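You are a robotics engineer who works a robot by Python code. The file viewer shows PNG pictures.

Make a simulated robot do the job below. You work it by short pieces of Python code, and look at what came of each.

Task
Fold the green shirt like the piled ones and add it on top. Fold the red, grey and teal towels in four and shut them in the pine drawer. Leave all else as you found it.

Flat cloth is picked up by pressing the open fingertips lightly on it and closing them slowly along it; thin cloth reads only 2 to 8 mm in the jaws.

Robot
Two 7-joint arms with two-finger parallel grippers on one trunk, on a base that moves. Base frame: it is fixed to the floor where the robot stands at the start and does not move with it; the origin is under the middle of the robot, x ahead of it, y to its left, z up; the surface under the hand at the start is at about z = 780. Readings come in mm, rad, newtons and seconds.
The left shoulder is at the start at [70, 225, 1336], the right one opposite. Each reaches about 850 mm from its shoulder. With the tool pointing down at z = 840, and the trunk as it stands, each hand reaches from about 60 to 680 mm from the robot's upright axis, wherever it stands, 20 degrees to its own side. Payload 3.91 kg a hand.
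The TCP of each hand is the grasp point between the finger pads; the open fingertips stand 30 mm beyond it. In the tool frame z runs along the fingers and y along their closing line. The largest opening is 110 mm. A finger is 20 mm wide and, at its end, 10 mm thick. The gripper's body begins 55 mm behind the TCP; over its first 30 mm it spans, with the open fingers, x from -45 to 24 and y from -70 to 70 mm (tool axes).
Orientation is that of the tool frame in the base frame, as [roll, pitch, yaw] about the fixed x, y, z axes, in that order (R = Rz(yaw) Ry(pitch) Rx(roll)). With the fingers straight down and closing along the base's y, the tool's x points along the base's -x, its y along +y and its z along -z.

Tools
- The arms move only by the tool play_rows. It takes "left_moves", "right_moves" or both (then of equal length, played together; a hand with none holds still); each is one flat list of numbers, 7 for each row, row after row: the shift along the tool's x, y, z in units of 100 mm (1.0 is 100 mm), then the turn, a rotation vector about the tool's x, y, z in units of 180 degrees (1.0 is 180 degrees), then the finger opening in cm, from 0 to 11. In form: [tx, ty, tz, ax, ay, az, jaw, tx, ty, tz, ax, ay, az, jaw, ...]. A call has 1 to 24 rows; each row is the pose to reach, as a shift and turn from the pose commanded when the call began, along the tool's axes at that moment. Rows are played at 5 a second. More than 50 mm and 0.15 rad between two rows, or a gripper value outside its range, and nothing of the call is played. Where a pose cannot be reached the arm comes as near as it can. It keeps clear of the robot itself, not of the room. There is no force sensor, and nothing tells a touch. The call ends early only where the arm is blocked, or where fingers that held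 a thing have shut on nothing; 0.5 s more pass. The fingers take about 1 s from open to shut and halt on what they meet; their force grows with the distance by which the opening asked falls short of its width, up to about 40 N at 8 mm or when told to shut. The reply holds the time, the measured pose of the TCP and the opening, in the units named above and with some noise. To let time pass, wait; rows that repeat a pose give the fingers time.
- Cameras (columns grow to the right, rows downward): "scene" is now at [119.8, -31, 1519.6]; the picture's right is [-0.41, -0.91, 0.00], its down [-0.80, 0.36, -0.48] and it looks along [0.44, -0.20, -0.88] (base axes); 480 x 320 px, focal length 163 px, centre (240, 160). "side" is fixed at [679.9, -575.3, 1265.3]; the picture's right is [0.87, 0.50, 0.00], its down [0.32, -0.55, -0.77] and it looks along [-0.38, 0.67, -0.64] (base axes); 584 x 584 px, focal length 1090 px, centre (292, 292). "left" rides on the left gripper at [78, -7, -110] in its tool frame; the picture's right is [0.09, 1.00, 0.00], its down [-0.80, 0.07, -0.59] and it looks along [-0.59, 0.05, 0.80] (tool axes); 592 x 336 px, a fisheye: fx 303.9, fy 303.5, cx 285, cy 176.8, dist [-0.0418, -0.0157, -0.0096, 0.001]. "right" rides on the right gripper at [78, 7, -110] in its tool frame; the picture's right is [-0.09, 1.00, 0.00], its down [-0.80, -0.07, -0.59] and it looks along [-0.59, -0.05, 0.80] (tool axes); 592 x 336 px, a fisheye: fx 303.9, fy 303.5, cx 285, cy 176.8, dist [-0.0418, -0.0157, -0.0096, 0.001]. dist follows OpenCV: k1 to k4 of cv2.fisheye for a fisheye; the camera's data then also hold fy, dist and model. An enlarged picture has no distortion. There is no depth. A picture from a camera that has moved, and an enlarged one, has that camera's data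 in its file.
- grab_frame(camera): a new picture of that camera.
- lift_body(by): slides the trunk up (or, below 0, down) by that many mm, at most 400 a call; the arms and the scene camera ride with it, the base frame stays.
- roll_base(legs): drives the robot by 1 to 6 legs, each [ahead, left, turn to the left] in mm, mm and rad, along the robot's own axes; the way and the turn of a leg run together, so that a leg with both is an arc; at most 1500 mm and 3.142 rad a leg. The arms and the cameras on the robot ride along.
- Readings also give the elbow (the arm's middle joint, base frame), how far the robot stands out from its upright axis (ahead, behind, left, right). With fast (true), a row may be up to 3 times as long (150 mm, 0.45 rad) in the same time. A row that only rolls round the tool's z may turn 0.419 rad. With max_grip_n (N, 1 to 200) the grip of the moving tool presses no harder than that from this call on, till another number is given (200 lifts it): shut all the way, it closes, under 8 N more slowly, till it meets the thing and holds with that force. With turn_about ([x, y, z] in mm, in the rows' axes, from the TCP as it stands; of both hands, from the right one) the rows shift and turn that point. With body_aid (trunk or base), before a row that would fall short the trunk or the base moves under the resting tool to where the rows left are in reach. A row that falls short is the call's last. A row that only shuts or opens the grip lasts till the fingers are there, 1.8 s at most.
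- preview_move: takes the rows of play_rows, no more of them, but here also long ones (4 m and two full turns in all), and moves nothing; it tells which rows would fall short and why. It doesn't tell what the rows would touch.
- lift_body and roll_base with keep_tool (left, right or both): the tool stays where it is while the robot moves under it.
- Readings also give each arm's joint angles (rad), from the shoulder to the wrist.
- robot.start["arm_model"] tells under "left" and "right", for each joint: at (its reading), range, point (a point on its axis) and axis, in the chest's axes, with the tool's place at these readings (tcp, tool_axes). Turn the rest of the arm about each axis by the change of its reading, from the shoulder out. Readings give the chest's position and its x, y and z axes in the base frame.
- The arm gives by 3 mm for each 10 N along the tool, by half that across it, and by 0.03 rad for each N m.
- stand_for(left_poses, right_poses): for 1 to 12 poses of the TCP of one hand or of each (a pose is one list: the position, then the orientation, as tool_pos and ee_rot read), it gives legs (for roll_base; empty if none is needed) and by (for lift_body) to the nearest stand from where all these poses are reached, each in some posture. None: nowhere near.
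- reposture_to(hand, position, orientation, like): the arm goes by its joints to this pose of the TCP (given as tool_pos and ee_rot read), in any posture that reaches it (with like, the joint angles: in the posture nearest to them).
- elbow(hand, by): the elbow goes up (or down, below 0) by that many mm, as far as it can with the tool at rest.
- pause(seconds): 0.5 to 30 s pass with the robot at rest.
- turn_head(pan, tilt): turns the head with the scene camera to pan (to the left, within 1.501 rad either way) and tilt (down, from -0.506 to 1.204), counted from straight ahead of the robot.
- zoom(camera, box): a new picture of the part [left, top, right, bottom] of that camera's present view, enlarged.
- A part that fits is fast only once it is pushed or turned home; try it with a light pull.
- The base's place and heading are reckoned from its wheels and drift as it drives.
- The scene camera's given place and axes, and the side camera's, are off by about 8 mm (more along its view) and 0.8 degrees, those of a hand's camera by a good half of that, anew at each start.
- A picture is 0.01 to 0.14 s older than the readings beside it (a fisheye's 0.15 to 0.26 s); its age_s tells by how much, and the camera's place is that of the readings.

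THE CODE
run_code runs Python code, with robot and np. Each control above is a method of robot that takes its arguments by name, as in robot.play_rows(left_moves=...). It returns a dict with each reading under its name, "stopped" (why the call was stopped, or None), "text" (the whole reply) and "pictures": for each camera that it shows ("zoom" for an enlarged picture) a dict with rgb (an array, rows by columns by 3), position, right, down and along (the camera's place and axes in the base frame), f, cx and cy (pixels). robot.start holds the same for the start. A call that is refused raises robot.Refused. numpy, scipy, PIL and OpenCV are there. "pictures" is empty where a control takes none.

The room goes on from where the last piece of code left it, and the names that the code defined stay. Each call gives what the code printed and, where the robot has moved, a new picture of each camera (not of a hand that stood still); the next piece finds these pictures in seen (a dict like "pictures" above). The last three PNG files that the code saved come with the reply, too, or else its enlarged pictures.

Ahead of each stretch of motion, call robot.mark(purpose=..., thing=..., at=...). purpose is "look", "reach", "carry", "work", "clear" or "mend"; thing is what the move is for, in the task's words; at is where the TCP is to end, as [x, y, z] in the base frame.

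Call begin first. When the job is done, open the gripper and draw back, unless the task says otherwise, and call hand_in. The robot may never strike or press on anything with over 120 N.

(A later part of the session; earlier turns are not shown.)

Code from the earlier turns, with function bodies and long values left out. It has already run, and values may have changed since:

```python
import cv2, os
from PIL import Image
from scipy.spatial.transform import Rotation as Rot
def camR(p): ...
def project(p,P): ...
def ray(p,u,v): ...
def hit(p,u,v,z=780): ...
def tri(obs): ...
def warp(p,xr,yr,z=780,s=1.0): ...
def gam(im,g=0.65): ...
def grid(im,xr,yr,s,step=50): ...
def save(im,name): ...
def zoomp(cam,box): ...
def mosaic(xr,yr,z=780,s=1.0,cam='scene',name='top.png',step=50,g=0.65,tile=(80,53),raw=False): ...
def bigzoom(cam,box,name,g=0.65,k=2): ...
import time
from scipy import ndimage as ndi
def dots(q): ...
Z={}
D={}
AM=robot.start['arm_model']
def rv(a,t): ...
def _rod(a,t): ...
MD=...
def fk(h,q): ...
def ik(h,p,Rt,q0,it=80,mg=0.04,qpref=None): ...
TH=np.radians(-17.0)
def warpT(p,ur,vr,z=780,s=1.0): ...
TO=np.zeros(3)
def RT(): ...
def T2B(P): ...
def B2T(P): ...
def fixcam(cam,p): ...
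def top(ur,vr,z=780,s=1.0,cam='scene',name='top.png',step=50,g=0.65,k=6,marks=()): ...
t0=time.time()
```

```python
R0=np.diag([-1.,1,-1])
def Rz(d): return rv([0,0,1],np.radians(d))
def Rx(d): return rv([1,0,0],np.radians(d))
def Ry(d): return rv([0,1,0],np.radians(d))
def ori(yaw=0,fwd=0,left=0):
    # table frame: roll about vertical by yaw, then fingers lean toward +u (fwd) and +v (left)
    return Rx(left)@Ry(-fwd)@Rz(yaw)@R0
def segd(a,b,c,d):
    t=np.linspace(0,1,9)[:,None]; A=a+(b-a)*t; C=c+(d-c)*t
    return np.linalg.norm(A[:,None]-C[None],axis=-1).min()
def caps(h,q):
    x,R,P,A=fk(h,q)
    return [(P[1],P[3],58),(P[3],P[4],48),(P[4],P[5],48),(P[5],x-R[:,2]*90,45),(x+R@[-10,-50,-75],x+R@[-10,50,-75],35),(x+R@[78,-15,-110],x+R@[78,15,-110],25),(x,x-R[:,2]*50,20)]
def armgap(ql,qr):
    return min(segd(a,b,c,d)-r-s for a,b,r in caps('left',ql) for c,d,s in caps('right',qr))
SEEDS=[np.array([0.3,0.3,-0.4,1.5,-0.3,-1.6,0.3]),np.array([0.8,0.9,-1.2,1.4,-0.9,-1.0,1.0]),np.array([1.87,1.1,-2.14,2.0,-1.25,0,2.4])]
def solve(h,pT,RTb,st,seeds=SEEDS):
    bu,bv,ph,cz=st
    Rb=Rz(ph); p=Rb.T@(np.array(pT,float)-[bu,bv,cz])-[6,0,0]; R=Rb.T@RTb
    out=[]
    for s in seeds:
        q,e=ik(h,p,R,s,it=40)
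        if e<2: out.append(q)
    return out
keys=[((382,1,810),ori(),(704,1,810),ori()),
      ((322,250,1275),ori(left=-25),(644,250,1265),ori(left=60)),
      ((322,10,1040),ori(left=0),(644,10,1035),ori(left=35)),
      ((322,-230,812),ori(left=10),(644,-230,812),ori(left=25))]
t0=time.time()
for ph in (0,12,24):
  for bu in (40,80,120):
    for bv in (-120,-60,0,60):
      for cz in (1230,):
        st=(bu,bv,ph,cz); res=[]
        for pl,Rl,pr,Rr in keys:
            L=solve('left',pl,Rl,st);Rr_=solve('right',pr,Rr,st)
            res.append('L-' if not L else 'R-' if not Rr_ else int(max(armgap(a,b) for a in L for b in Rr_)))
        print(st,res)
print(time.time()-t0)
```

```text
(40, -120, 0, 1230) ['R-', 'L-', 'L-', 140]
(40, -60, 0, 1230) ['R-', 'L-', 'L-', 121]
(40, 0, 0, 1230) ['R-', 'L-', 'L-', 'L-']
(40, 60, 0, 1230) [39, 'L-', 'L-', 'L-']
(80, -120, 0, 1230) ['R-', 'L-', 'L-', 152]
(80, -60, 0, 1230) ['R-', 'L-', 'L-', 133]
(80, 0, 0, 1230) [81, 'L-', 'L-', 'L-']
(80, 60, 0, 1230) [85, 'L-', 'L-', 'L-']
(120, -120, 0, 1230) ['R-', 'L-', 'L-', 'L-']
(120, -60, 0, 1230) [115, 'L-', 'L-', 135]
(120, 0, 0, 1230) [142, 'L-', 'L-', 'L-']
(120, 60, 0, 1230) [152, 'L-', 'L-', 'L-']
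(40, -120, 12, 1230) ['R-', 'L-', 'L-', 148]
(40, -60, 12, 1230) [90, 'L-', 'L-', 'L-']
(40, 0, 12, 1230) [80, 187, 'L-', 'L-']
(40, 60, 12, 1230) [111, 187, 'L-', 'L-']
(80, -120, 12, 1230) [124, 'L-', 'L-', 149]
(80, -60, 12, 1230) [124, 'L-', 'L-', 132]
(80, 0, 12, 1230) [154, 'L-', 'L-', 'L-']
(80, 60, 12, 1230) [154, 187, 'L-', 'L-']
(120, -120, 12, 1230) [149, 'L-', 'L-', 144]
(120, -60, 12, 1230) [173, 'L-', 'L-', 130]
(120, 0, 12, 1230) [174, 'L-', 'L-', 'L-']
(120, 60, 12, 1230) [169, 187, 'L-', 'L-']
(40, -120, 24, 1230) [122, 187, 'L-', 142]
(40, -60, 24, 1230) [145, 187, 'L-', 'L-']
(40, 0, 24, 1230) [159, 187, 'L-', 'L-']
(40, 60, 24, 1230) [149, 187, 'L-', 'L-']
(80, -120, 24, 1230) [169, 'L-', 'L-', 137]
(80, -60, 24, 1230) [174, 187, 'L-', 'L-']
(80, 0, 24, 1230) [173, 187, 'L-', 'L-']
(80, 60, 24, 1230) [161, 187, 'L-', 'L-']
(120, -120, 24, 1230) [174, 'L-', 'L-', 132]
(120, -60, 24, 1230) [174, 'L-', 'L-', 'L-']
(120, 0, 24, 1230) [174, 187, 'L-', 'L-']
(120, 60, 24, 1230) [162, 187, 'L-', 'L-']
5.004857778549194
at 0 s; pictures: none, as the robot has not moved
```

```python
from scipy.interpolate import PchipInterpolator, CubicSpline
from scipy.spatial.transform import Slerp
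ST=dict(robot.start); CMD={}; JAW={'left':110.,'right':110.}; LOG=[]
def meas(h,r=None):
    r=r or ST
    return np.array(r[h+'_tool_pos'],float),Rot.from_euler('xyz',r[h+'_ee_rot']).as_matrix()
def resync(hs=('left','right')):
    for h in hs: CMD[h]=meas(h)
resync()
def cur(h): return B2T(CMD[h][0]),RT().T@CMD[h][1]
def upd(r):
    for k,v in r.items():
        if k!='pictures': ST[k]=v
    return r
def show():
    for h in('left','right'):
        p,R=meas(h); print(h,'T',B2T(p).round(1),'d',(B2T(p)-cur(h)[0]).round(1),'jaw',ST[h+'_gripper_width'],'q',ST[h+'_joint angles'])
    print('t',ST['time'],'base',B2T([*ST['robot x, y, heading'][:2],0])[:2].round(0),round(np.degrees(ST['robot x, y, heading'][2]-TH),1),'chest z',ST['chest position'][2],'out',ST['stands out'])
def sample(W,start,step=45,astep=0.135,jstep=22,ease=True,smooth=True):
    # W: hand -> list of (pos or None,R or None,jaw or None), table frame
    n=len(next(iter(W.values()))); tr={}
    for h,w in W.items():
        assert len(w)==n
        P=[np.array(start[h][0],float)];Rs=[start[h][1]];J=[start[h][2]]
        for e in w:
            e=list(e)+[None]*(3-len(e))
            P.append(P[-1] if e[0] is None else np.array(e[0],float));Rs.append(Rs[-1] if e[1] is None else e[1]);J.append(J[-1] if e[2] is None else e[2])
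        tr[h]=(np.array(P),Rot.from_matrix(np.array(Rs)),np.array(J,float))
    def cost(tr):
        return np.max([np.max([np.linalg.norm(np.diff(P,axis=0),axis=1)/step,(R[:-1].inv()*R[1:]).magnitude()/astep,np.abs(np.diff(J))/jstep],axis=0) for P,R,J in tr.values()],axis=0)
    s=np.r_[0,np.cumsum(np.maximum(cost(tr),1e-3))]; ss=np.linspace(0,s[-1],600)
    fine={}
    for h,(P,R,J) in tr.items():
        Pf=PchipInterpolator(s,P)(ss) if smooth and n>1 else np.stack([np.interp(ss,s,P[:,i]) for i in range(3)],1)
        fine[h]=(Pf,Slerp(s,R)(np.clip(ss,0,s[-1])),np.interp(ss,s,J))
    c=np.r_[0,np.cumsum(np.maximum(cost(fine),1e-6))]
    N=int(np.ceil(c[-1]+(1 if ease and c[-1]>2 else 0)-1e-6)); w=np.ones(N)
    if ease and c[-1]>2: w[0]=w[-1]=0.5
    cc=np.cumsum(w)/w.sum()*c[-1]; si=np.interp(cc,c,ss); si[-1]=ss[-1]
    out={}
    for h,(P,R,J) in fine.items():
        Ri=Slerp(ss,R)(np.clip(si,0,ss[-1])).as_matrix()
        out[h]=[(np.array([np.interp(x,ss,P[:,i]) for i in range(3)]),Ri[k],float(np.interp(x,ss,J))) for k,x in enumerate(si)]
    return out
def torows(c,poses):
    p0,Rc=c; rows=[]
    for p,R,j in poses:
        rows+=list(Rc.T@(p-p0)/100)+list(Rot.from_matrix(Rc.T@R).as_rotvec()/np.pi)+[min(max(j/10,0),11)]
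    return [float(x) for x in rows]
def startstate(): return {h:(*cur(h),JAW[h]) for h in('left','right')}
def play(S,**kw):
    N=len(next(iter(S.values()))); nch=int(np.ceil(N/24)); b=np.linspace(0,N,nch+1).round().astype(int)
    for a,e in zip(b[:-1],b[1:]):
        args={h+'_moves':torows(cur(h),S[h][a:e]) for h in S}
        r=upd(robot.play_rows(**args,**kw)); LOG.append(r['text'])
        for h in S:
            p,R,j=S[h][e-1]; CMD[h]=(T2B(p),RT()@R); JAW[h]=j
        err=max(np.linalg.norm(meas(h)[0]-CMD[h][0]) for h in S)
        if r['stopped'] or err>8:
            print('STOPPED/SHORT',err,r['stopped'],r['text']); resync(list(S)); raise RuntimeError('stopped')
    return r
def go(L=None,R=None,step=45,astep=0.135,jstep=22,ease=True,smooth=True,**kw):
    W={h:w for h,w in(('left',L),('right',R)) if w is not None}
    return play(sample(W,startstate(),step,astep,jstep,ease,smooth),**kw)
def prev(L=None,R=None,st=None,full=False):
    # preview; st=(bu,bv,heading deg,chest z) pretends another stance
    W={h:w for h,w in(('left',L),('right',R)) if w is not None}
    b=ST['robot x, y, heading']; b0=B2T([b[0],b[1],0])+[0,0,ST['chest position'][2]]; h0=np.degrees(b[2]-TH)
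    args={}
    for h,w in W.items():
        p,Rr=cur(h);j=JAW[h];poses=[]
        for e in w:
            e=list(e)+[None]*(3-len(e))
            if e[0] is not None: p=np.array(e[0],float) if st is None else b0+Rz(h0-st[2])@(np.array(e[0],float)-[st[0],st[1],st[3]])
            if e[1] is not None: Rr=e[1] if st is None else Rz(h0-st[2])@e[1]
            poses.append((p,Rr,j))
        args[h+'_moves']=torows(cur(h),poses)
    r=robot.preview_move(**args)
    return r if full else r['text']
def mark(purpose,thing,at): robot.mark(purpose=purpose,thing=thing,at=[float(x) for x in T2B(at)])
st=(130,-40,15,1336)
Ls=[((382,1,900),ori()),((382,1,810),ori()),((350,100,1040),ori(fwd=30)),((322,250,1275),ori(fwd=50,left=-25)),((322,10,1040),ori(fwd=30)),((322,-230,812),ori(left=10))]
Rs=[((704,1,900),ori()),((704,1,810),ori()),((672,100,1040),ori(left=30)),((644,250,1265),ori(left=60)),((644,10,1035),ori(left=35)),((644,-230,812),ori(left=25))]
r=prev(Ls,Rs,st,True); print(r.keys()); print(r['text'])
```

```text
dict_keys(['stopped', 'text', 'left hand would fall short', 'pictures'])
left hand would fall short: row 3, 4, 5, 6 (row 3: the arm would meet the robot's body; short by 103.0 mm and 0.209 rad; no clear posture reaches the last pose from here; it does with the base 0.0 mm ahead and -100.0 to the left; it does with the tool turned by [-0.506, 0.14, 0.0] rad about the base axes; with body_aid the robot looks for a place from which the rows are in reach)
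at 0 s; pictures: scene, side
```

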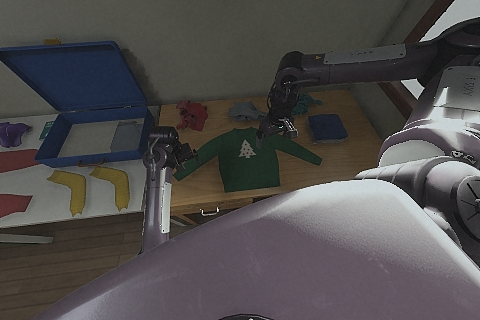

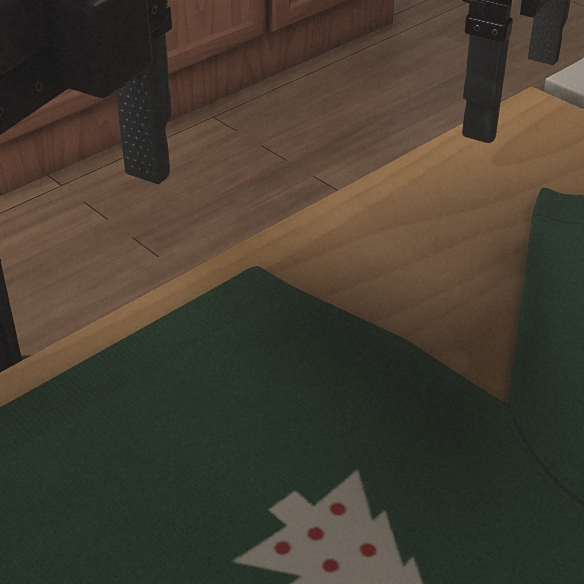

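```python
def pair(c,ang,half,z):
    d=Rz(ang)@np.array([half,0,0]); return np.array([c[0],c[1],z])-d,np.array([c[0],c[1],z])+d
def flip_path(ry0=0,vc=50):
    Ls=[((382,1,880),ori()),((382,1,810),ori())];Rs=[((704,1,880),ori(ry0)),((704,1,810),ori(ry0))]
    for c,ang,z,fw in [((545,0),-8,900,0),((570,10),-40,1060,15),((680,35),-75,1210,40),((780,vc),-90,1270,55),((660,vc),-90,1160,50),((480,vc),-90,980,35),((300,vc),-90,815,20)]:
        a,b=pair(c,ang,161,z); Ls.append((a,ori(ang,fw))); Rs.append((b,ori(ry0+ang,fw)))
    return Ls,Rs
Ls,Rs=flip_path()
for st in [(80,50,0,1230),(100,50,0,1280),(60,70,0,1200),(120,50,0,1336),(60,50,10,1260)]:
    print(st,prev(Ls,Rs,st))
```

```text
(80, 50, 0, 1230) left hand would fall short: row 1, 3, 4, 5, 6, 7, 8, 9 (row 1: joint 6 at its end (1 is at the shoulder); short by 15.0 mm and 0.0 rad; another posture of the arm reaches the last pose; with body_aid the robot looks for a place from which the rows are in reach)
right hand would fall short: row 4, 5, 6, 7, 8, 9 (row 4: joint 5, 7 at its end (1 is at the shoulder); short by 26.0 mm and 0.105 rad; another posture of the arm reaches the last pose; with body_aid the robot looks for a place from which the rows are in reach)
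(100, 50, 0, 1280) left hand would fall short: row 4, 5, 6, 7, 8, 9 (row 4: joint 6 at its end (1 is at the shoulder); short by 152.0 mm and 0.471 rad; another posture of the arm reaches the last pose; with body_aid the robot looks for a place from which the rows are in reach)
right hand would fall short: row 4, 5, 6, 7, 8, 9 (row 4: joint 5, 7 at its end (1 is at the shoulder); short by 32.0 mm and 0.122 rad; another posture of the arm reaches the last pose; with body_aid the robot looks for a place from which the rows are in reach)
(60, 70, 0, 1200) left hand would fall short: row 1, 3, 4, 5, 6, 7, 8, 9 (row 1: joint 6 at its end (1 is at the shoulder); short by 76.0 mm and 0.0 rad; the last pose is in reach with the trunk moved by 50.0 mm; with body_aid the robot looks for a place from which the rows are in reach)
right hand would fall short: row 4, 5, 6, 7, 8, 9 (row 4: joint 5, 7 at its end (1 is at the shoulder); short by 4.0 mm and 0.017 rad; the last pose is in reach with the trunk moved by 50.0 mm; with body_aid the robot looks for a place from which the rows are in reach)
(120, 50, 0, 1336) left hand would fall short: row 4, 5, 6, 7, 8, 9 (row 4: the arm would meet the robot's body; short by 91.0 mm and 0.279 rad; another posture of the arm reaches the last pose; with body_aid the robot looks for a place from which the rows are in reach)
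right hand would fall short: row 4, 5, 6, 7, 8, 9 (row 4: joint 5, 7 at its end (1 is at the shoulder); short by 28.0 mm and 0.105 rad; another posture of the arm reaches the last pose; with body_aid the robot looks for a place from which the rows are in reach)
(60, 50, 10, 1260) left hand would fall short: row 4, 5, 6, 7, 8, 9 (row 4: joint 6 at its end (1 is at the shoulder); short by 175.0 mm and 0.559 rad; another posture of the arm reaches the last pose; with body_aid the robot looks for a place from which the rows are in reach)
right hand would fall short: row 4, 5, 6, 7, 8, 9 (row 4: joint 5, 7 at its end (1 is at the shoulder); short by 31.0 mm and 0.105 rad; another posture of the arm reaches the last pose; with body_aid the robot looks for a place from which the rows are in reach)
at 0 s; pictures: scene, side
```

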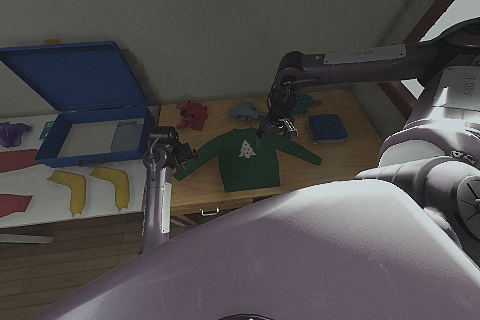

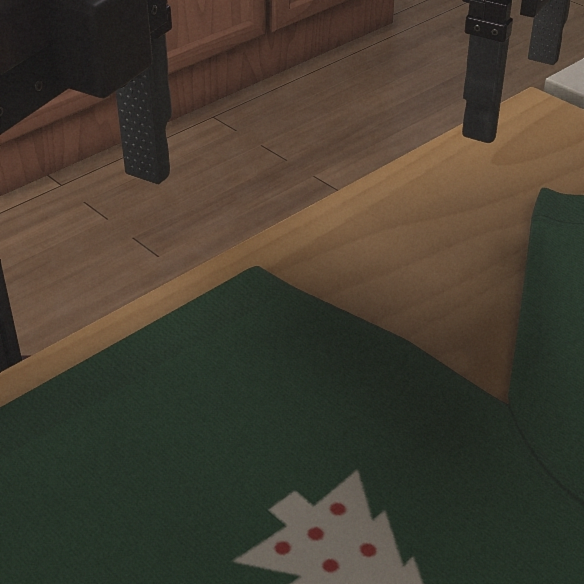

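```python
def track(h,poses,st,q0,pref=np.array([0.3,0.45,-0.5,1.4,-0.3,-1.4,0.0])):
    q=np.array(q0,float);out=[]
    for p,R,*_ in poses:
        bu,bv,ph,cz=st; Rb=Rz(ph); pp=Rb.T@(np.array(p,float)-[bu,bv,cz])-[6,0,0]
        pr=pref.copy();pr[6]=q[6]
        q,e=ik(h,pp,Rb.T@R,q,it=25,qpref=pr); out.append((q.copy(),e))
    return out
def flip_path(vc=50,z0=810):
    Ls=[];Rs=[]
    for c,ang,z,fw in [((548,2),-10,z0+20,0),((585,15),-45,z0+90,18),((680,35),-78,1200,42),((780,vc),-90,1270,55),((660,vc),-90,1160,50),((480,vc),-90,980,35),((300,vc),-90,815,20)]:
        a,b=pair(c,ang,161,z); Ls.append((a,ori(ang,fw))); Rs.append((b,ori(ang,fw)))
    return Ls,Rs
for bu,bv,cz0,cz1 in [(90,60,1260,1430),(80,70,1230,1400),(100,60,1270,1440)]:
    print('---',bu,bv,cz0,cz1)
    z0=810+cz1-cz0
    Ls,Rs=flip_path(50,z0)
    S=sample({'left':Ls,'right':Rs},{'left':((382,1,z0),ori(),0),'right':((704,1,z0),ori(),0)})
    for h,p in(('left',(382,1,810)),('right',(704,1,810))):
        g=track(h,[((p[0],p[1],880),ori()),(p,ori())],(bu,bv,0,cz0),SEEDS[0])
        t=track(h,S[h],(bu,bv,0,cz1),g[-1][0])
        Q=np.array([q for q,e in t])
        print(h,'grip',[round(e,1) for q,e in g],g[-1][0],'path err',round(max(e for q,e in t),1),'min',Q.min(0),'max',Q.max(0),len(t))
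```

```text
--- 90 60 1260 1430
left grip [np.float64(0.0), np.float64(0.0)] [-0.06  0.02 -0.85  1.79 -0.2  -1.74  1.04] path err 0.0 min [-0.36  0.01 -1.03  1.67 -0.36 -1.81 -0.83] max [ 0.61  0.85 -0.28  2.18  0.47 -0.81  1.01] 32
right grip [np.float64(0.0), np.float64(0.0)] [ 0.69 -0.17 -0.22  0.79 -0.19 -1.5   0.47] path err 0.0 min [-0.39 -0.15 -0.97  0.83 -0.29 -1.59  0.52] max [ 0.68  0.88 -0.07  2.13  0.4  -0.78  2.61] 32
--- 80 70 1230 1400
left grip [np.float64(12.0), np.float64(0.0)] [-0.03 -0.03 -0.84  1.81 -0.19 -1.82  1.03] path err 0.0 min [-0.31 -0.04 -1.16  1.63 -0.34 -1.89 -0.89] max [ 0.69  0.89 -0.28  2.19  0.5  -0.91  0.97] 32
right grip [np.float64(0.0), np.float64(0.0)] [ 0.71 -0.17 -0.19  0.84 -0.18 -1.57  0.43] path err 0.0 min [-0.38 -0.15 -0.96  0.87 -0.32 -1.65  0.48] max [ 0.7   0.94 -0.04  2.18  0.36 -0.84  2.67] 32
--- 100 60 1270 1440
left grip [np.float64(0.0), np.float64(0.0)] [-0.08  0.04 -0.87  1.79 -0.21 -1.71  1.08] path err 0.0 min [-0.38  0.04 -1.03  1.71 -0.36 -1.78 -0.84] max [ 0.58  0.85 -0.29  2.19  0.5  -0.78  1.05] 32
right grip [np.float64(0.0), np.float64(0.0)] [ 0.65 -0.16 -0.23  0.83 -0.2  -1.49  0.48] path err 0.0 min [-0.41 -0.15 -0.97  0.87 -0.28 -1.58  0.53] max [ 0.64  0.88 -0.08  2.13  0.43 -0.74  2.59] 32
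at 0 s; pictures: none, as the robot has not moved
```

```python
def baseT():
    b=ST['robot x, y, heading']; return B2T([b[0],b[1],0])[:2],np.degrees(b[2]-TH)
def leg_to(u,v,hd=0):
    b=ST['robot x, y, heading']; d=T2B([u,v,0])[:2]-np.array(b[:2]); d=rv([0,0,1],-b[2])[:2,:2]@d
    t=np.radians(hd)+TH-b[2]
    if abs(t)>1e-4: d=np.linalg.solve(np.array([[np.sin(t),np.cos(t)-1],[1-np.cos(t),np.sin(t)]])/t,d)
    return [float(d[0]),float(d[1]),float(t)]
def drive(u,v,hd=0,**kw):
    r=upd(robot.roll_base(legs=[leg_to(u,v,hd)],**kw)); LOG.append(r['text']); resync()
    if r['stopped']: print(r['text']); raise RuntimeError('drive stopped')
    return r
def trunk(z,**kw):
    r=upd(robot.lift_body(by=float(z-ST['chest position'][2]),**kw)); LOG.append(r['text']); resync()
    if r['stopped']: print(r['text']); raise RuntimeError('trunk stopped')
    return r
P0={k:robot.grab_frame(camera=k)['pictures'][k] for k in('scene','left','right','side')}
# keep enlarged start views of the grippers for calibration
CAL0={'ST':dict(ST),'sr':zoomp('scene',[245,110,315,157]),'sl':zoomp('scene',[150,135,220,182]),'side':zoomp('side',[0,0,584,584])}
mark('reach','green shirt',(580,120,929))
t0=time.time()
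print(leg_to(100,60,0))
drive(100,60,0)
r=upd(robot.turn_head(pan=0.0,tilt=1.15)); print(r['text'])
show(); print(time.time()-t0)
top1=top((250,1030),(-700,450),s=1.0)
```

```text
[110.08219155790512, 44.80722206337305, -0.29670597283903605]
time: 3.2
left_tool_pos: [599.5, -60.0, 929.2]
left_ee_rot: [3.14, -0.002, 2.838]
left_gripper_width: 110.0
left_joint angles: [0.227, -0.113, -0.314, 1.571, -0.141, -1.824, 0.469]
left_elbow: [317.0, 158.0, 1051.0]
right_tool_pos: [416.6, -379.7, 1012.1]
right_ee_rot: [3.138, -0.002, 2.838]
right_gripper_width: 110.0
right_joint angles: [1.873, 1.117, -2.138, 2.002, -1.246, -0.002, 2.419]
right_elbow: [172.0, -500.0, 1369.0]
trunk travel left (down, up): [-831.0, 109.0]
robot x, y, heading: [115.0, 27.8, -0.309]
stands out: [540.0, 260.0, 280.0, 570.0]
chest position: [117.4, 24.9, 1335.8]
chest axes: [[0.9544, -0.2985, -0.0036], [0.2985, 0.9544, 0.0015], [0.003, -0.0025, 1.0]]
head pan, tilt: [0.0, 1.152]
left T [590.8 117.9 929.2] d [-0.4  0.2 -0.1] jaw 110.0 q [0.227, -0.113, -0.314, 1.571, -0.141, -1.824, 0.469]
right T [ 509.4 -241.3 1012.1] d [-0.4 -0.1  0.2] jaw 110.0 q [1.873, 1.117, -2.138, 2.002, -1.246, -0.002, 2.419]
t 3.2 base [102.  60.] -0.7 chest z 1335.8 out [540.0, 260.0, 280.0, 570.0]
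2.3952317237854004
at 3 s; pictures: scene, right, left, side, top.png
```

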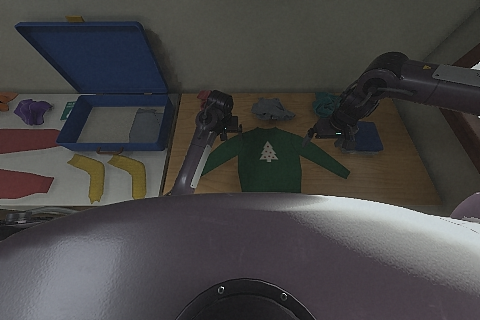

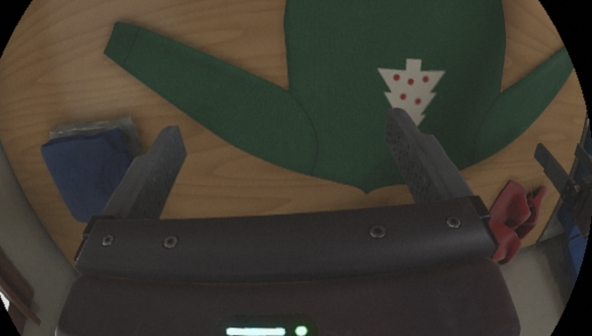

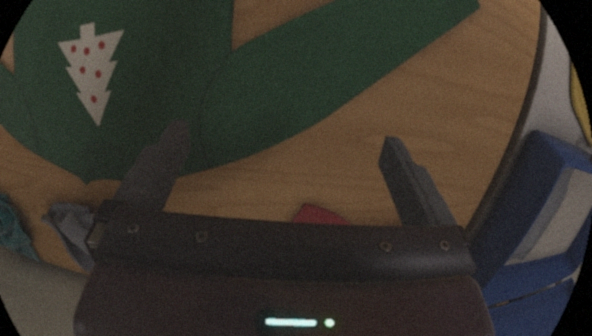

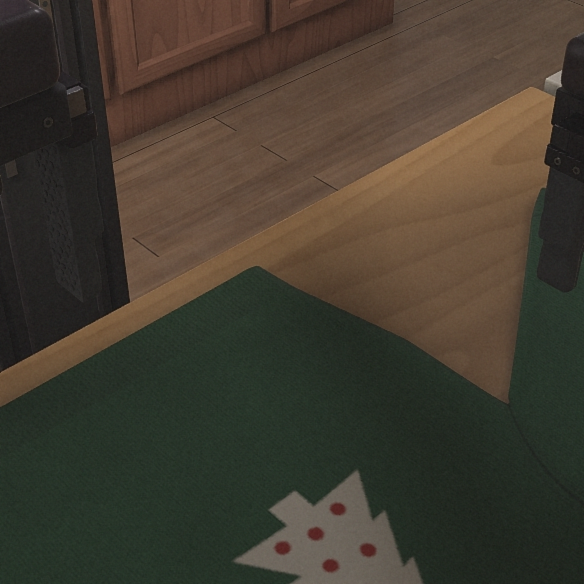

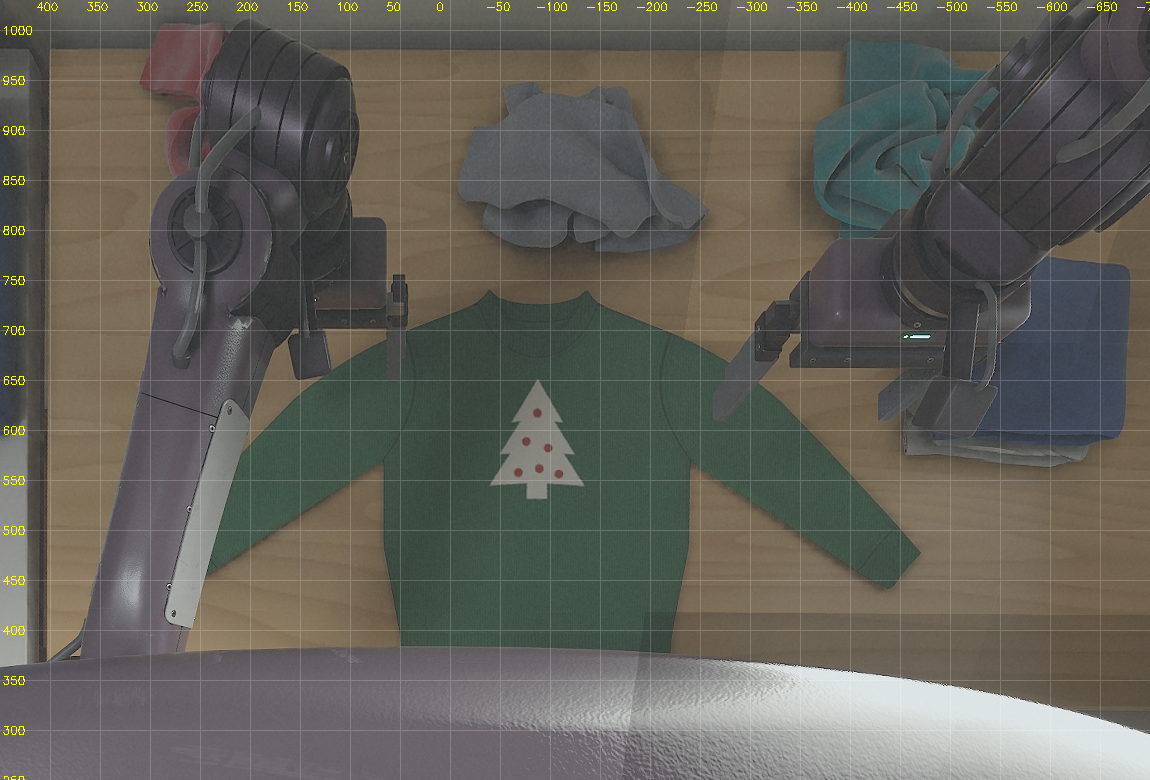

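```python
def tipboxes(h,r=None):
    r=r or ST
    p,R=meas(h,r); w=r[h+'_gripper_width']/2; out=[]
    for s in(-1,1):
        out.append(np.array([p+R@[x,s*y,30] for x,y in((-10,w),(10,w),(10,w+10),(-10,w+10))]))
    return out
def overlay(q,polys,k=2,g=0.55):
    im=cv2.resize(gam(q['rgb'],g),None,fx=k,fy=k,interpolation=cv2.INTER_CUBIC)
    for P in polys:
        uv=(project(q,P)*k-0.5)
        if np.abs(uv).max()<5000: cv2.polylines(im,[(uv*8).astype(np.int32)],True,(255,255,0),1,cv2.LINE_AA,3)
    return im
def zoomat(cam,P,half):
    p=robot.grab_frame(camera=cam)['pictures'][cam]; u,v=project(p,P); H,W=p['rgb'].shape[:2]
    hv=half*(2/3 if cam=='scene' else 1)
    u=np.clip(u,half,W-half); v=np.clip(v,hv,H-hv)
    return zoomp(cam,[u-half,v-hv,u+half,v+hv])
ims=[]
for h in('left','right'):
    for b in tipboxes(h):
        q=zoomat(h,b.mean(0),30); ims.append(overlay(q,[b],k=1))
save(np.vstack([np.hstack(ims[:2]),np.hstack(ims[2:])]),'hc.png')
ims=[]
for h in('left','right'):
    for b in tipboxes(h):
        q=zoomat('scene',b.mean(0),12); ims.append(overlay(q,[b],k=1.3,g=0.45))
save(np.vstack([np.hstack(ims[:2]),np.hstack(ims[2:])]),'sc.png')
print([i.shape for i in ims],q['f'])
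```

```text
[(416, 624, 3), (416, 624, 3), (416, 624, 3), (416, 624, 3)] 2609.2
at 3 s; pictures: hc.png, sc.png
```

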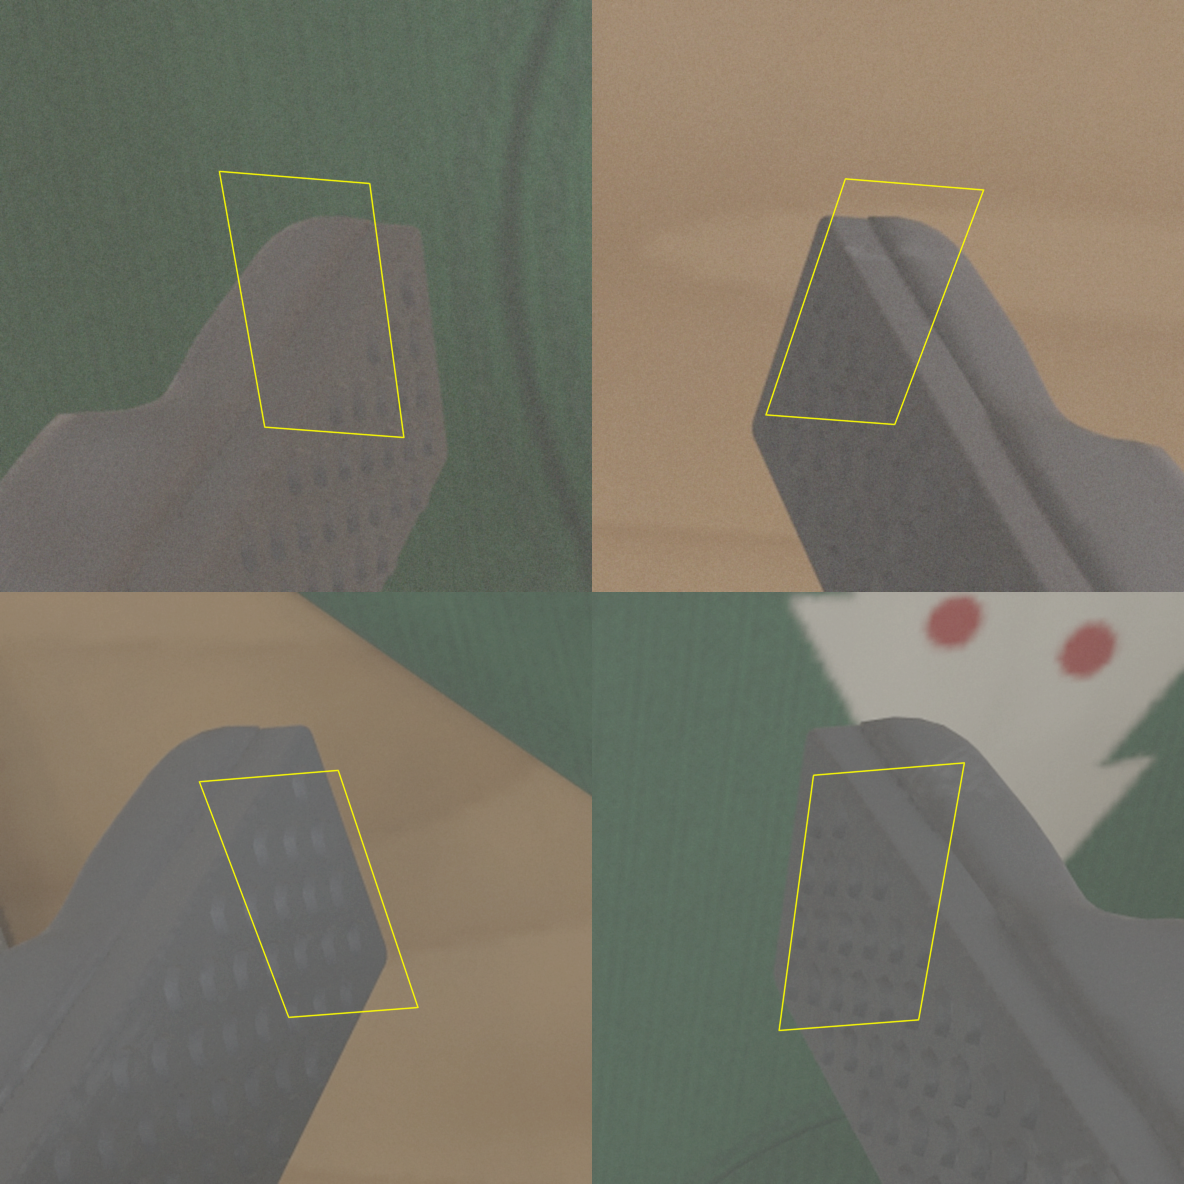

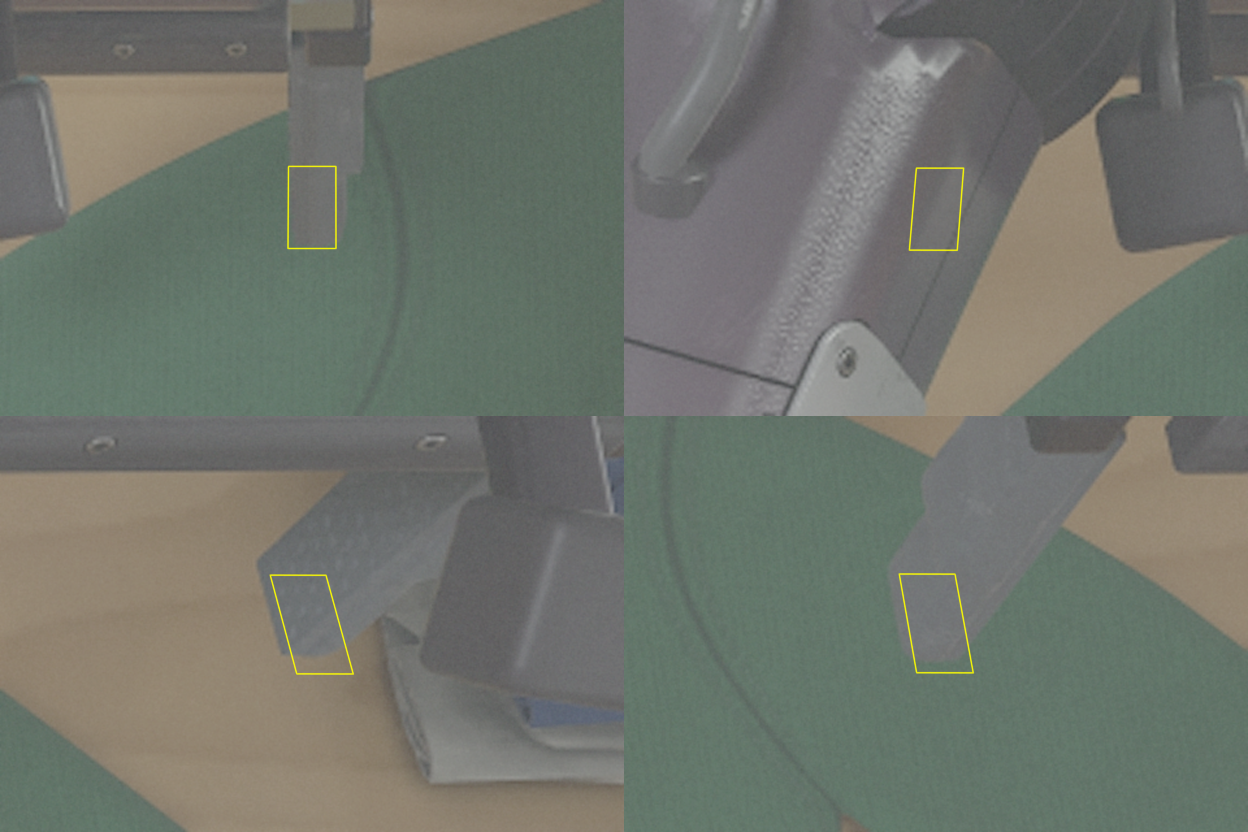

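```python
from scipy.optimize import least_squares
def meta(q): return {k:v for k,v in q.items() if k!='rgb'}
def full(cam): return meta(robot.grab_frame(camera=cam)['pictures'][cam])
KNOWN=[]  # cam, full view, zoom view, u, v, point, sigma mm
tips={('left',0):[(446,455),(420,227)],('left',1):[(160,432),(229,216)],('right',0):[(388,368),(310,134)],('right',1):[(183,393),(215,138)]}
for (h,i),uv in tips.items():
    b=tipboxes(h)[i]; q=zoomat(h,b.mean(0),30)
    for k in(0,1): KNOWN.append((h,full(h),meta(q),*uv[k],b[k],0.6))
b=tipboxes('right')[0]; q=zoomat('scene',b.mean(0),12)
for k,uv in enumerate([(257,147),(280,239)]): KNOWN.append(('scene',full('scene'),meta(q),uv[0]/1.3,uv[1]/1.3,b[k],0.8))
b=tipboxes('left')[0]; q=zoomat('scene',b.mean(0),12); KNOWN.append(('scene',full('scene'),meta(q),289/1.3,240/1.3,b[1],1.2))
DOT0=np.array([[565.5,-264.1],[541.7,-245.1],[529.1,-264.3],[511.9,-249.6],[501.0,-266.8],[514.2,-228.5]])-[4,-3]
OBS=[]
def add_dots(cam,f,q,stance):
    d=dots(q); 
    if len(d)<5: print('few',cam,len(d)); return
    xy=np.array([hit(q,u,v)[:2] for u,v,a in d]); best=None
    for i in range(6):
        off=DOT0[i]-xy[0]; dd=np.linalg.norm((xy+off)[:,None]-DOT0[None],axis=-1); c=np.median(dd.min(1))+0.2*dd.min(1).mean()
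        if best is None or c<best[0]: best=(c,dd)
    n=0
    for (u,v,a),row in zip(d,best[1]):
        if row.min()<4: OBS.append((cam,f,meta(q),u,v,int(row.argmin()),stance)); n+=1
    print(cam,n)
for cam in Z: add_dots(cam,meta(P0[cam]),Z[cam],0)
def look_dots(cams,stance):
    for cam in cams: add_dots(cam,full(cam),zoomat(cam,[525,-248,781],{'scene':25,'left':55,'right':55}[cam]),stance)
look_dots(('scene','left','right'),1)
CAMS=['scene','left','right','side']; CC={c:np.zeros(6) for c in CAMS}
def corr(cam,f,q,c=None):
    c=CC[cam] if c is None else c
    A=camR(f); dR=A.T@Rot.from_rotvec(c[3:]).as_matrix()@A
    o=dict(q); o['position']=np.array(q['position'])+A.T@c[:3]
    for k in('right','down','along'): o[k]=dR@np.array(q[k])
    return o
def resid(x):
    C={c:x[6*i:6*i+6] for i,c in enumerate(CAMS)}; zt=x[24]; D=x[25:37].reshape(6,2); dr=x[37:40]; r=[]
    for c in CAMS:
        s=(6,0.011) if c in('scene','side') else (3,0.006); r+=list(C[c][:3]/s[0])+list(C[c][3:]/s[1])
    r+=[(zt-781)/3,dr[0]/1.5,dr[1]/1.5,dr[2]/0.003]
    for cam,f,q,u,v,P,s in KNOWN:
        o=corr(cam,f,q,C[cam]); r+=list(np.cross(P-o['position'],ray(o,u,v))/s)
    for cam,f,q,u,v,i,stn in OBS:
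        P=np.r_[D[i],zt]
        if stn: P=rv([0,0,1],dr[2])@P+[dr[0],dr[1],0]
        o=corr(cam,f,q,C[cam]); r+=list(np.cross(P-o['position'],ray(o,u,v))/1.5)
    return np.array(r)
def fit():
    x0=np.r_[np.zeros(24),781,DOT0.ravel(),0,0,0]; s=least_squares(resid,x0,x_scale=np.r_[np.tile([1,1,1,.002,.002,.002],4),np.ones(15),.002])
    sd=np.sqrt(np.diag(np.linalg.inv(s.jac.T@s.jac)))
    for i,c in enumerate(CAMS): CC[c]=s.x[6*i:6*i+6]; print(c,CC[c][:3],np.degrees(CC[c][3:]))
    print('z',s.x[24],sd[24],'drift',s.x[37:39],np.degrees(s.x[39]),'cost',s.cost,'dots T',B2T(np.r_[s.x[25:27],0]),sd[25:27]); return s
s=fit()
Image.fromarray(np.zeros((8,8,3),np.uint8)).save('x.png')
```

```text
scene 6
right 6
left 6
side 5
scene 6
left 6
right 5
scene [ 0.53  0.57 -5.53] [-0.16 -0.08  0.14]
left [-0.18 -0.66 -6.72] [ 0.21 -0.24  0.07]
right [1.46 1.67 2.17] [-0.48 -0.08 -0.03]
side [ 0.41  2.8  -0.87] [-0.33  0.06  0.02]
z 781.7116103126979 1.587514987906665 drift [-0.48  0.09] -0.018856621090038717 cost 8.359657602233584 dots T [613.74 -86.29   0.  ] [1.47 1.25]
at 3 s; pictures: x.png
```

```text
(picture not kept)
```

```python
FULL={}
def grab(cam):
    p=robot.grab_frame(camera=cam)['pictures'][cam]; FULL[cam]=meta(p); return corr(cam,p,p)
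def fixcam(cam,p):
    if p['f']==robot.start['pictures'][cam]['f']: FULL[cam]=meta(p)
    return corr(cam,FULL[cam],p)
def look(cam,PT,half,name=None,k=2,g=0.55,polys=()):
    p=grab(cam); u,v=project(p,T2B(PT)); H,W=p['rgb'].shape[:2]
    hv=half*(2/3 if cam=='scene' else 1); hv=min(hv,H/2)
    u=np.clip(u,half,W-half); v=np.clip(v,hv,H-hv)
    q=fixcam(cam,zoomp(cam,[u-half,v-hv,u+half,v+hv]))
    q['k']=k; q['im']=overlay(q,[T2B(P) for P in polys],k,g)
    if name: save(q['im'],name)
    return q
def hitT(q,u,v,z=781): k=q.get('k',1); return B2T(hit(q,u/k,v/k,z))
def triT(obs):
    X,e=tri([(q,u/q.get('k',1),v/q.get('k',1)) for q,u,v in obs]); return B2T(X).round(1),np.round(e,1)
def stance(): b,h=baseT(); return (b[0],b[1],h,ST['chest position'][2])
def repost(h,p,R,like=None):
    if like is None:
        t=track(h,[(p,R)]*3,stance(),SEEDS[0]); like=t[-1][0]; print('like',like,t[-1][1])
    r=upd(robot.reposture_to(hand=h,position=[float(x) for x in T2B(p)],orientation=[float(x) for x in Rot.from_matrix(RT()@R).as_euler('xyz')],like=[float(x) for x in like])); LOG.append(r['text']); resync([h])
    if r['stopped']: print(r['text'])
mark('reach','green shirt',(650,-130,960))
repost('right',(650,-130,960),ori())
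show()
look_dots(('right',),1)
trunk(1270); show()
```

```text
like [ 0.38 -0.04 -0.05  1.48 -0.06 -1.86  0.11] 2.689658425089108e-13
Traceback (most recent call last):
  File "code14", line 26, in <module>
    repost('right',(650,-130,960),ori())
    ~~~~~~^^^^^^^^^^^^^^^^^^^^^^^^^^^^^^
  File "code14", line 23, in repost
    r=upd(robot.reposture_to(hand=h,position=[float(x) for x in T2B(p)],orientation=[float(x) for x in Rot.from_matrix(RT()@R).as_euler('xyz')],like=[float(x) for x in like])); LOG.append(r['text']); resync([h])
          ~~~~~~~~~~~~~~~~~~^^^^^^^^^^^^^^^^^^^^^^^^^^^^^^^^^^^^^^^^^^^^^^^^^^^^^^^^^^^^^^^^^^^^^^^^^^^^^^^^^^^^^^^^^^^^^^^^^^^^^^^^^^^^^^^^^^^^^^^^^^^^^^^^^^^^^^^^^^^^^^^^^^
Refused: it found no way there; nothing moved
at 3 s; pictures: scene, side
```

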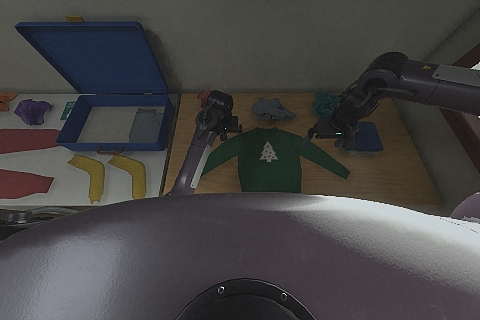

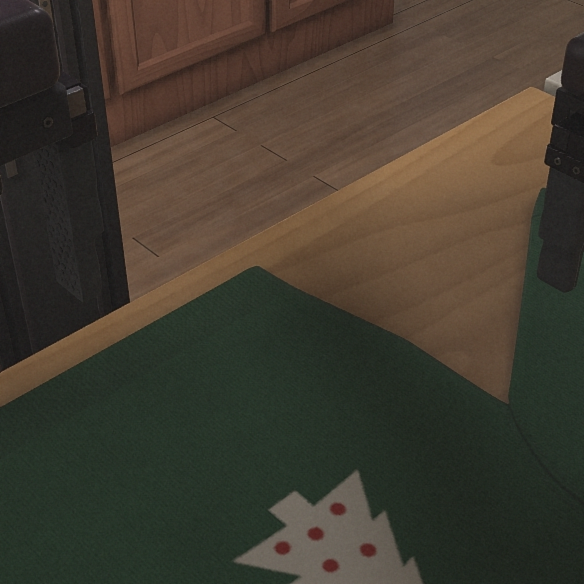

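```python
def jointpath(h,q1):
    q0=np.array(ST[h+'_joint angles']); st=stance()
    return np.array([Rz(st[2])@(fk(h,q0+(q1-q0)*t)[0]+[6,0,0])+[st[0],st[1],st[3]] for t in np.linspace(0,1,9)]).round(0)
for p,R in [((650,-130,960),ori()),((650,-130,890),ori()),((620,-200,890),ori(-30))]:
    for pref in (np.array([0.3,0.45,-0.5,1.4,-0.3,-1.4,0.0]),np.array([0.7,0.7,-1.1,1.4,-0.8,-1.1,0.0])):
        q=track('right',[(p,R)]*3,stance(),pref,pref)[-1][0]; J=jointpath('right',q); print(p,q,J[[2,4,6]].tolist(),J[:,2].min())
print(prev(R=[((640,-120,890),ori())]))
```

```text
(650, -130, 960) [ 0.38 -0.04 -0.06  1.48 -0.05 -1.86  0.11] [[672.0, -68.0, 1082.0], [751.0, 36.0, 1191.0], [780.0, -43.0, 1167.0]] 960.0
(650, -130, 960) [ 0.38 -0.08  0.02  1.47 -0.26 -1.87  0.25] [[670.0, -70.0, 1084.0], [747.0, 36.0, 1193.0], [777.0, -39.0, 1171.0]] 960.0
(650, -130, 890) [ 0.34 -0.03 -0.04  1.33 -0.16 -1.68  0.19] [[674.0, -78.0, 1073.0], [762.0, 23.0, 1161.0], [795.0, -47.0, 1115.0]] 890.0
(650, -130, 890) [ 0.37 -0.04  0.05  1.29 -0.53 -1.68  0.49] [[670.0, -94.0, 1074.0], [756.0, 6.0, 1154.0], [787.0, -51.0, 1109.0]] 890.0
(620, -200, 890) [ 0.24  0.01  0.09  1.46 -0.08 -1.71  0.5 ] [[667.0, -66.0, 1077.0], [754.0, 24.0, 1178.0], [786.0, -84.0, 1130.0]] 890.0
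(620, -200, 890) [ 0.26 -0.01  0.18  1.44 -0.41 -1.71  0.75] [[664.0, -77.0, 1079.0], [747.0, 15.0, 1174.0], [781.0, -82.0, 1128.0]] 890.0
every row is in reach
at 3 s; pictures: scene, side
```

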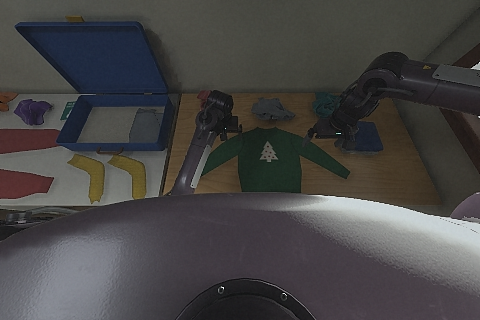

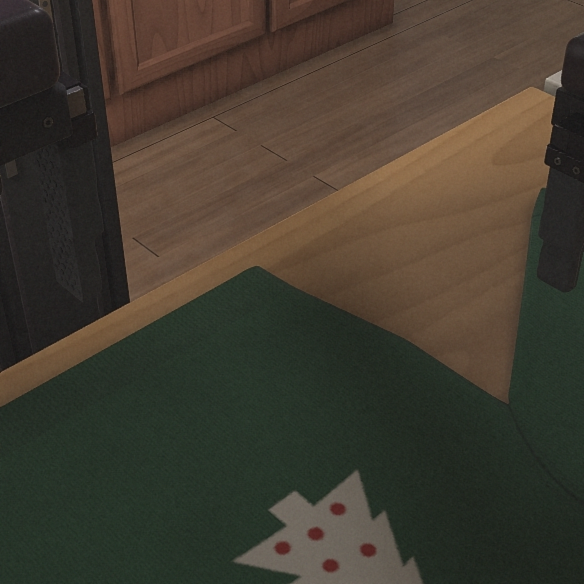

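```python
t=top((380,790),(-300,130),z=782,s=2.0,name='t_shirt.png',step=25)
Lw=[((385,2,900),ori(),50)];Rw=[((700,2,900),ori(),50)]
print(prev(Lw,Rw))
mark('reach','green shirt',(700,2,900))
go(L=Lw,R=Rw); show()
```

```text
every row is in reach
left T [383.4   2.6 900.8] d [-1.6  0.6  0.8] jaw 50.3 q [-0.052, 0.07, -0.923, 1.871, -0.03, -1.78, 0.962]
right T [698.4   2.4 900.6] d [-1.6  0.4  0.6] jaw 49.9 q [1.426, -0.07, -2.143, 0.661, -1.087, 0.332, 2.423]
t 6.3 base [102.  60.] -0.7 chest z 1335.8 out [650.0, 260.0, 300.0, 290.0]
at 6 s; pictures: scene, right, left, side, t_shirt.png
```

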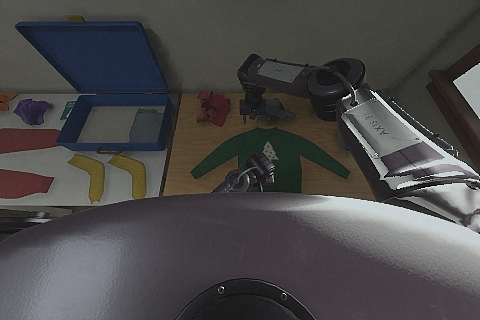

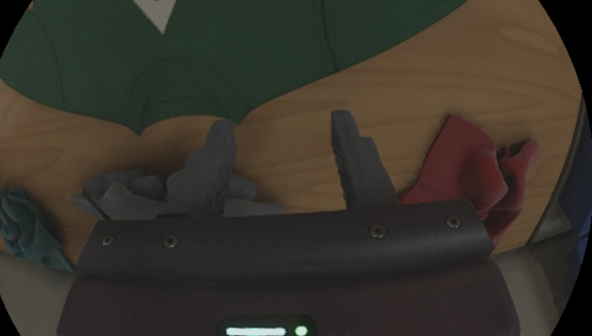

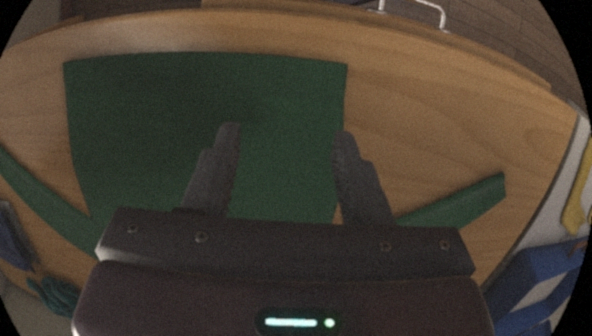

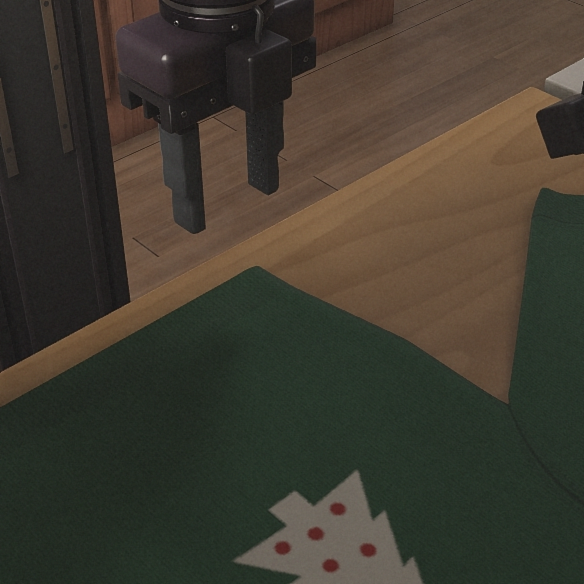

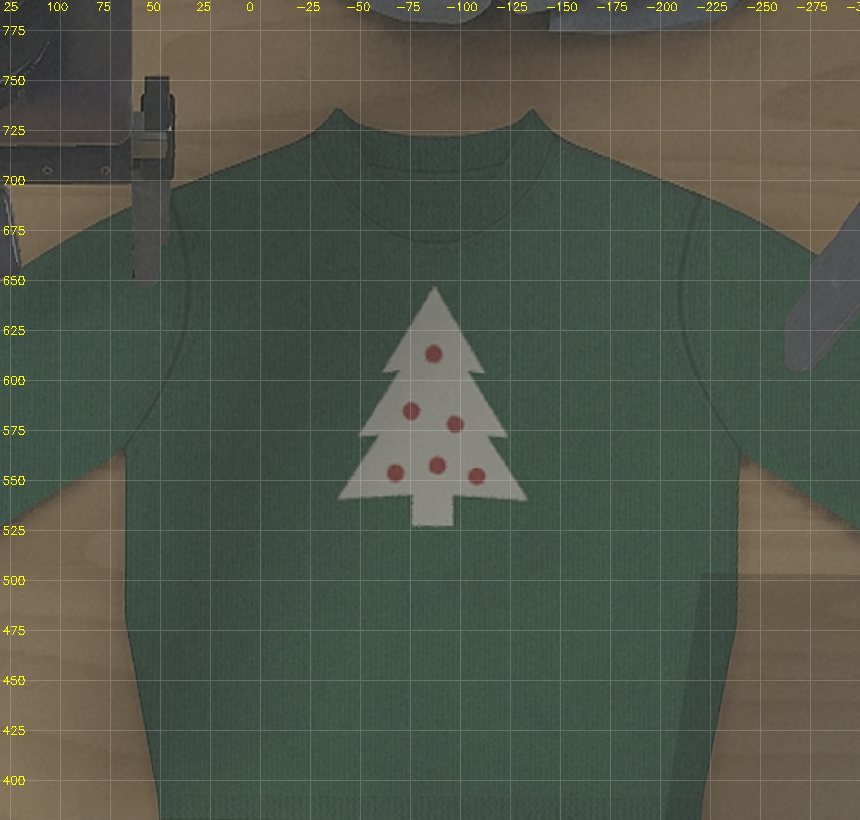

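```python
print(ST['right_elbow'])
r=upd(robot.elbow(hand='right',by=-220)); print(r['text']); show()
```

```text
[404.0, -259.0, 1282.0]
time: 9.1
left_tool_pos: [367.4, -109.4, 900.7]
left_ee_rot: [3.14, 0.004, 2.845]
left_gripper_width: 50.3
left_joint angles: [-0.052, 0.07, -0.923, 1.871, -0.03, -1.78, 0.962]
left_elbow: [245.0, 228.0, 1035.0]
right_tool_pos: [668.7, -201.5, 900.6]
right_ee_rot: [-3.142, -0.003, 2.843]
right_gripper_width: 49.9
right_joint angles: [0.845, -0.087, -0.309, 0.646, -1.093, -1.377, 1.349]
right_elbow: [348.0, -247.0, 1152.0]
right hand out of reach, approached as far as the arm can: row 1
trunk travel left (down, up): [-831.0, 109.0]
robot x, y, heading: [115.0, 27.8, -0.309]
stands out: [640.0, 260.0, 300.0, 280.0]
chest position: [117.7, 26.7, 1335.8]
chest axes: [[0.9544, -0.2985, -0.0034], [0.2985, 0.9544, 0.0002], [0.0032, -0.0012, 1.0]]
head pan, tilt: [0.0, 1.152]
left T [383.3   2.8 900.7] d [-1.7  0.8  0.7] jaw 50.3 q [-0.052, 0.07, -0.923, 1.871, -0.03, -1.78, 0.962]
right T [698.4   2.8 900.6] d [-1.6  0.8  0.6] jaw 49.9 q [0.845, -0.087, -0.309, 0.646, -1.093, -1.377, 1.349]
t 9.1 base [102.  60.] -0.7 chest z 1335.8 out [640.0, 260.0, 300.0, 280.0]
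at 9 s; pictures: scene, side
```

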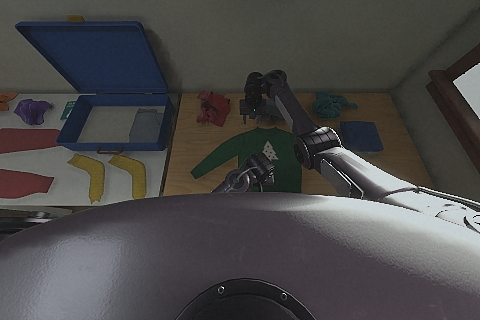

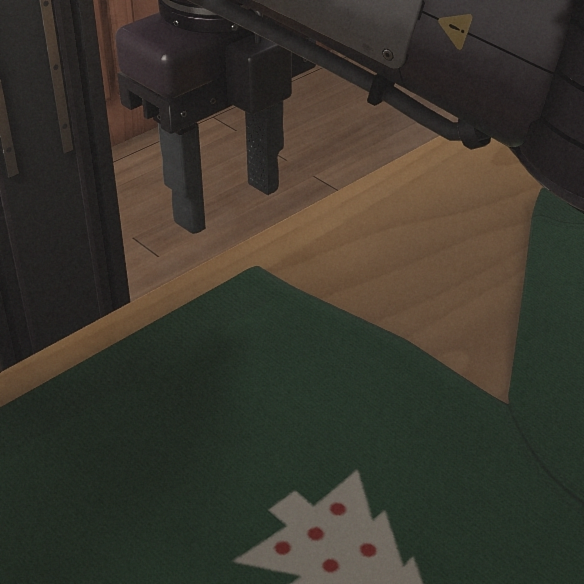

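```python
A={}
A['L0']=look('left',(358,47,781),40); A['R0']=look('right',(736,-39,781),40); A['S0']=look('side',(358,47,781),50)
trunk(1270); show()
A['L1']=look('left',(358,47,781),40); A['R1']=look('right',(736,-39,781),40)
save(np.vstack([np.hstack([cv2.resize(A[k]['im'],(592,592)) for k in ks]) for ks in(('L0','L1'),('R0','R1'))]),'c.png')
a=top((300,470),(-120,120),z=781.5,s=3,cam='left',name='tl.png',step=20,k=3,marks=[cur('left')[0]])
a=top((620,780),(-120,120),z=781.5,s=3,cam='right',name='tr.png',step=20,k=3,marks=[cur('right')[0]])
```

```text
left T [383.6   2.8 835.6] d [0. 0. 0.] jaw 50.3 q [-0.058, 0.065, -0.911, 1.873, -0.063, -1.782, 0.981]
right T [697.7   2.5 835.8] d [0. 0. 0.] jaw 49.9 q [0.838, -0.087, -0.3, 0.66, -1.1, -1.388, 1.354]
t 10.5 base [102.  60.] -0.7 chest z 1269.6 out [640.0, 260.0, 300.0, 280.0]
at 10 s; pictures: scene, right, left, side, c.png, tl.png, tr.png
```

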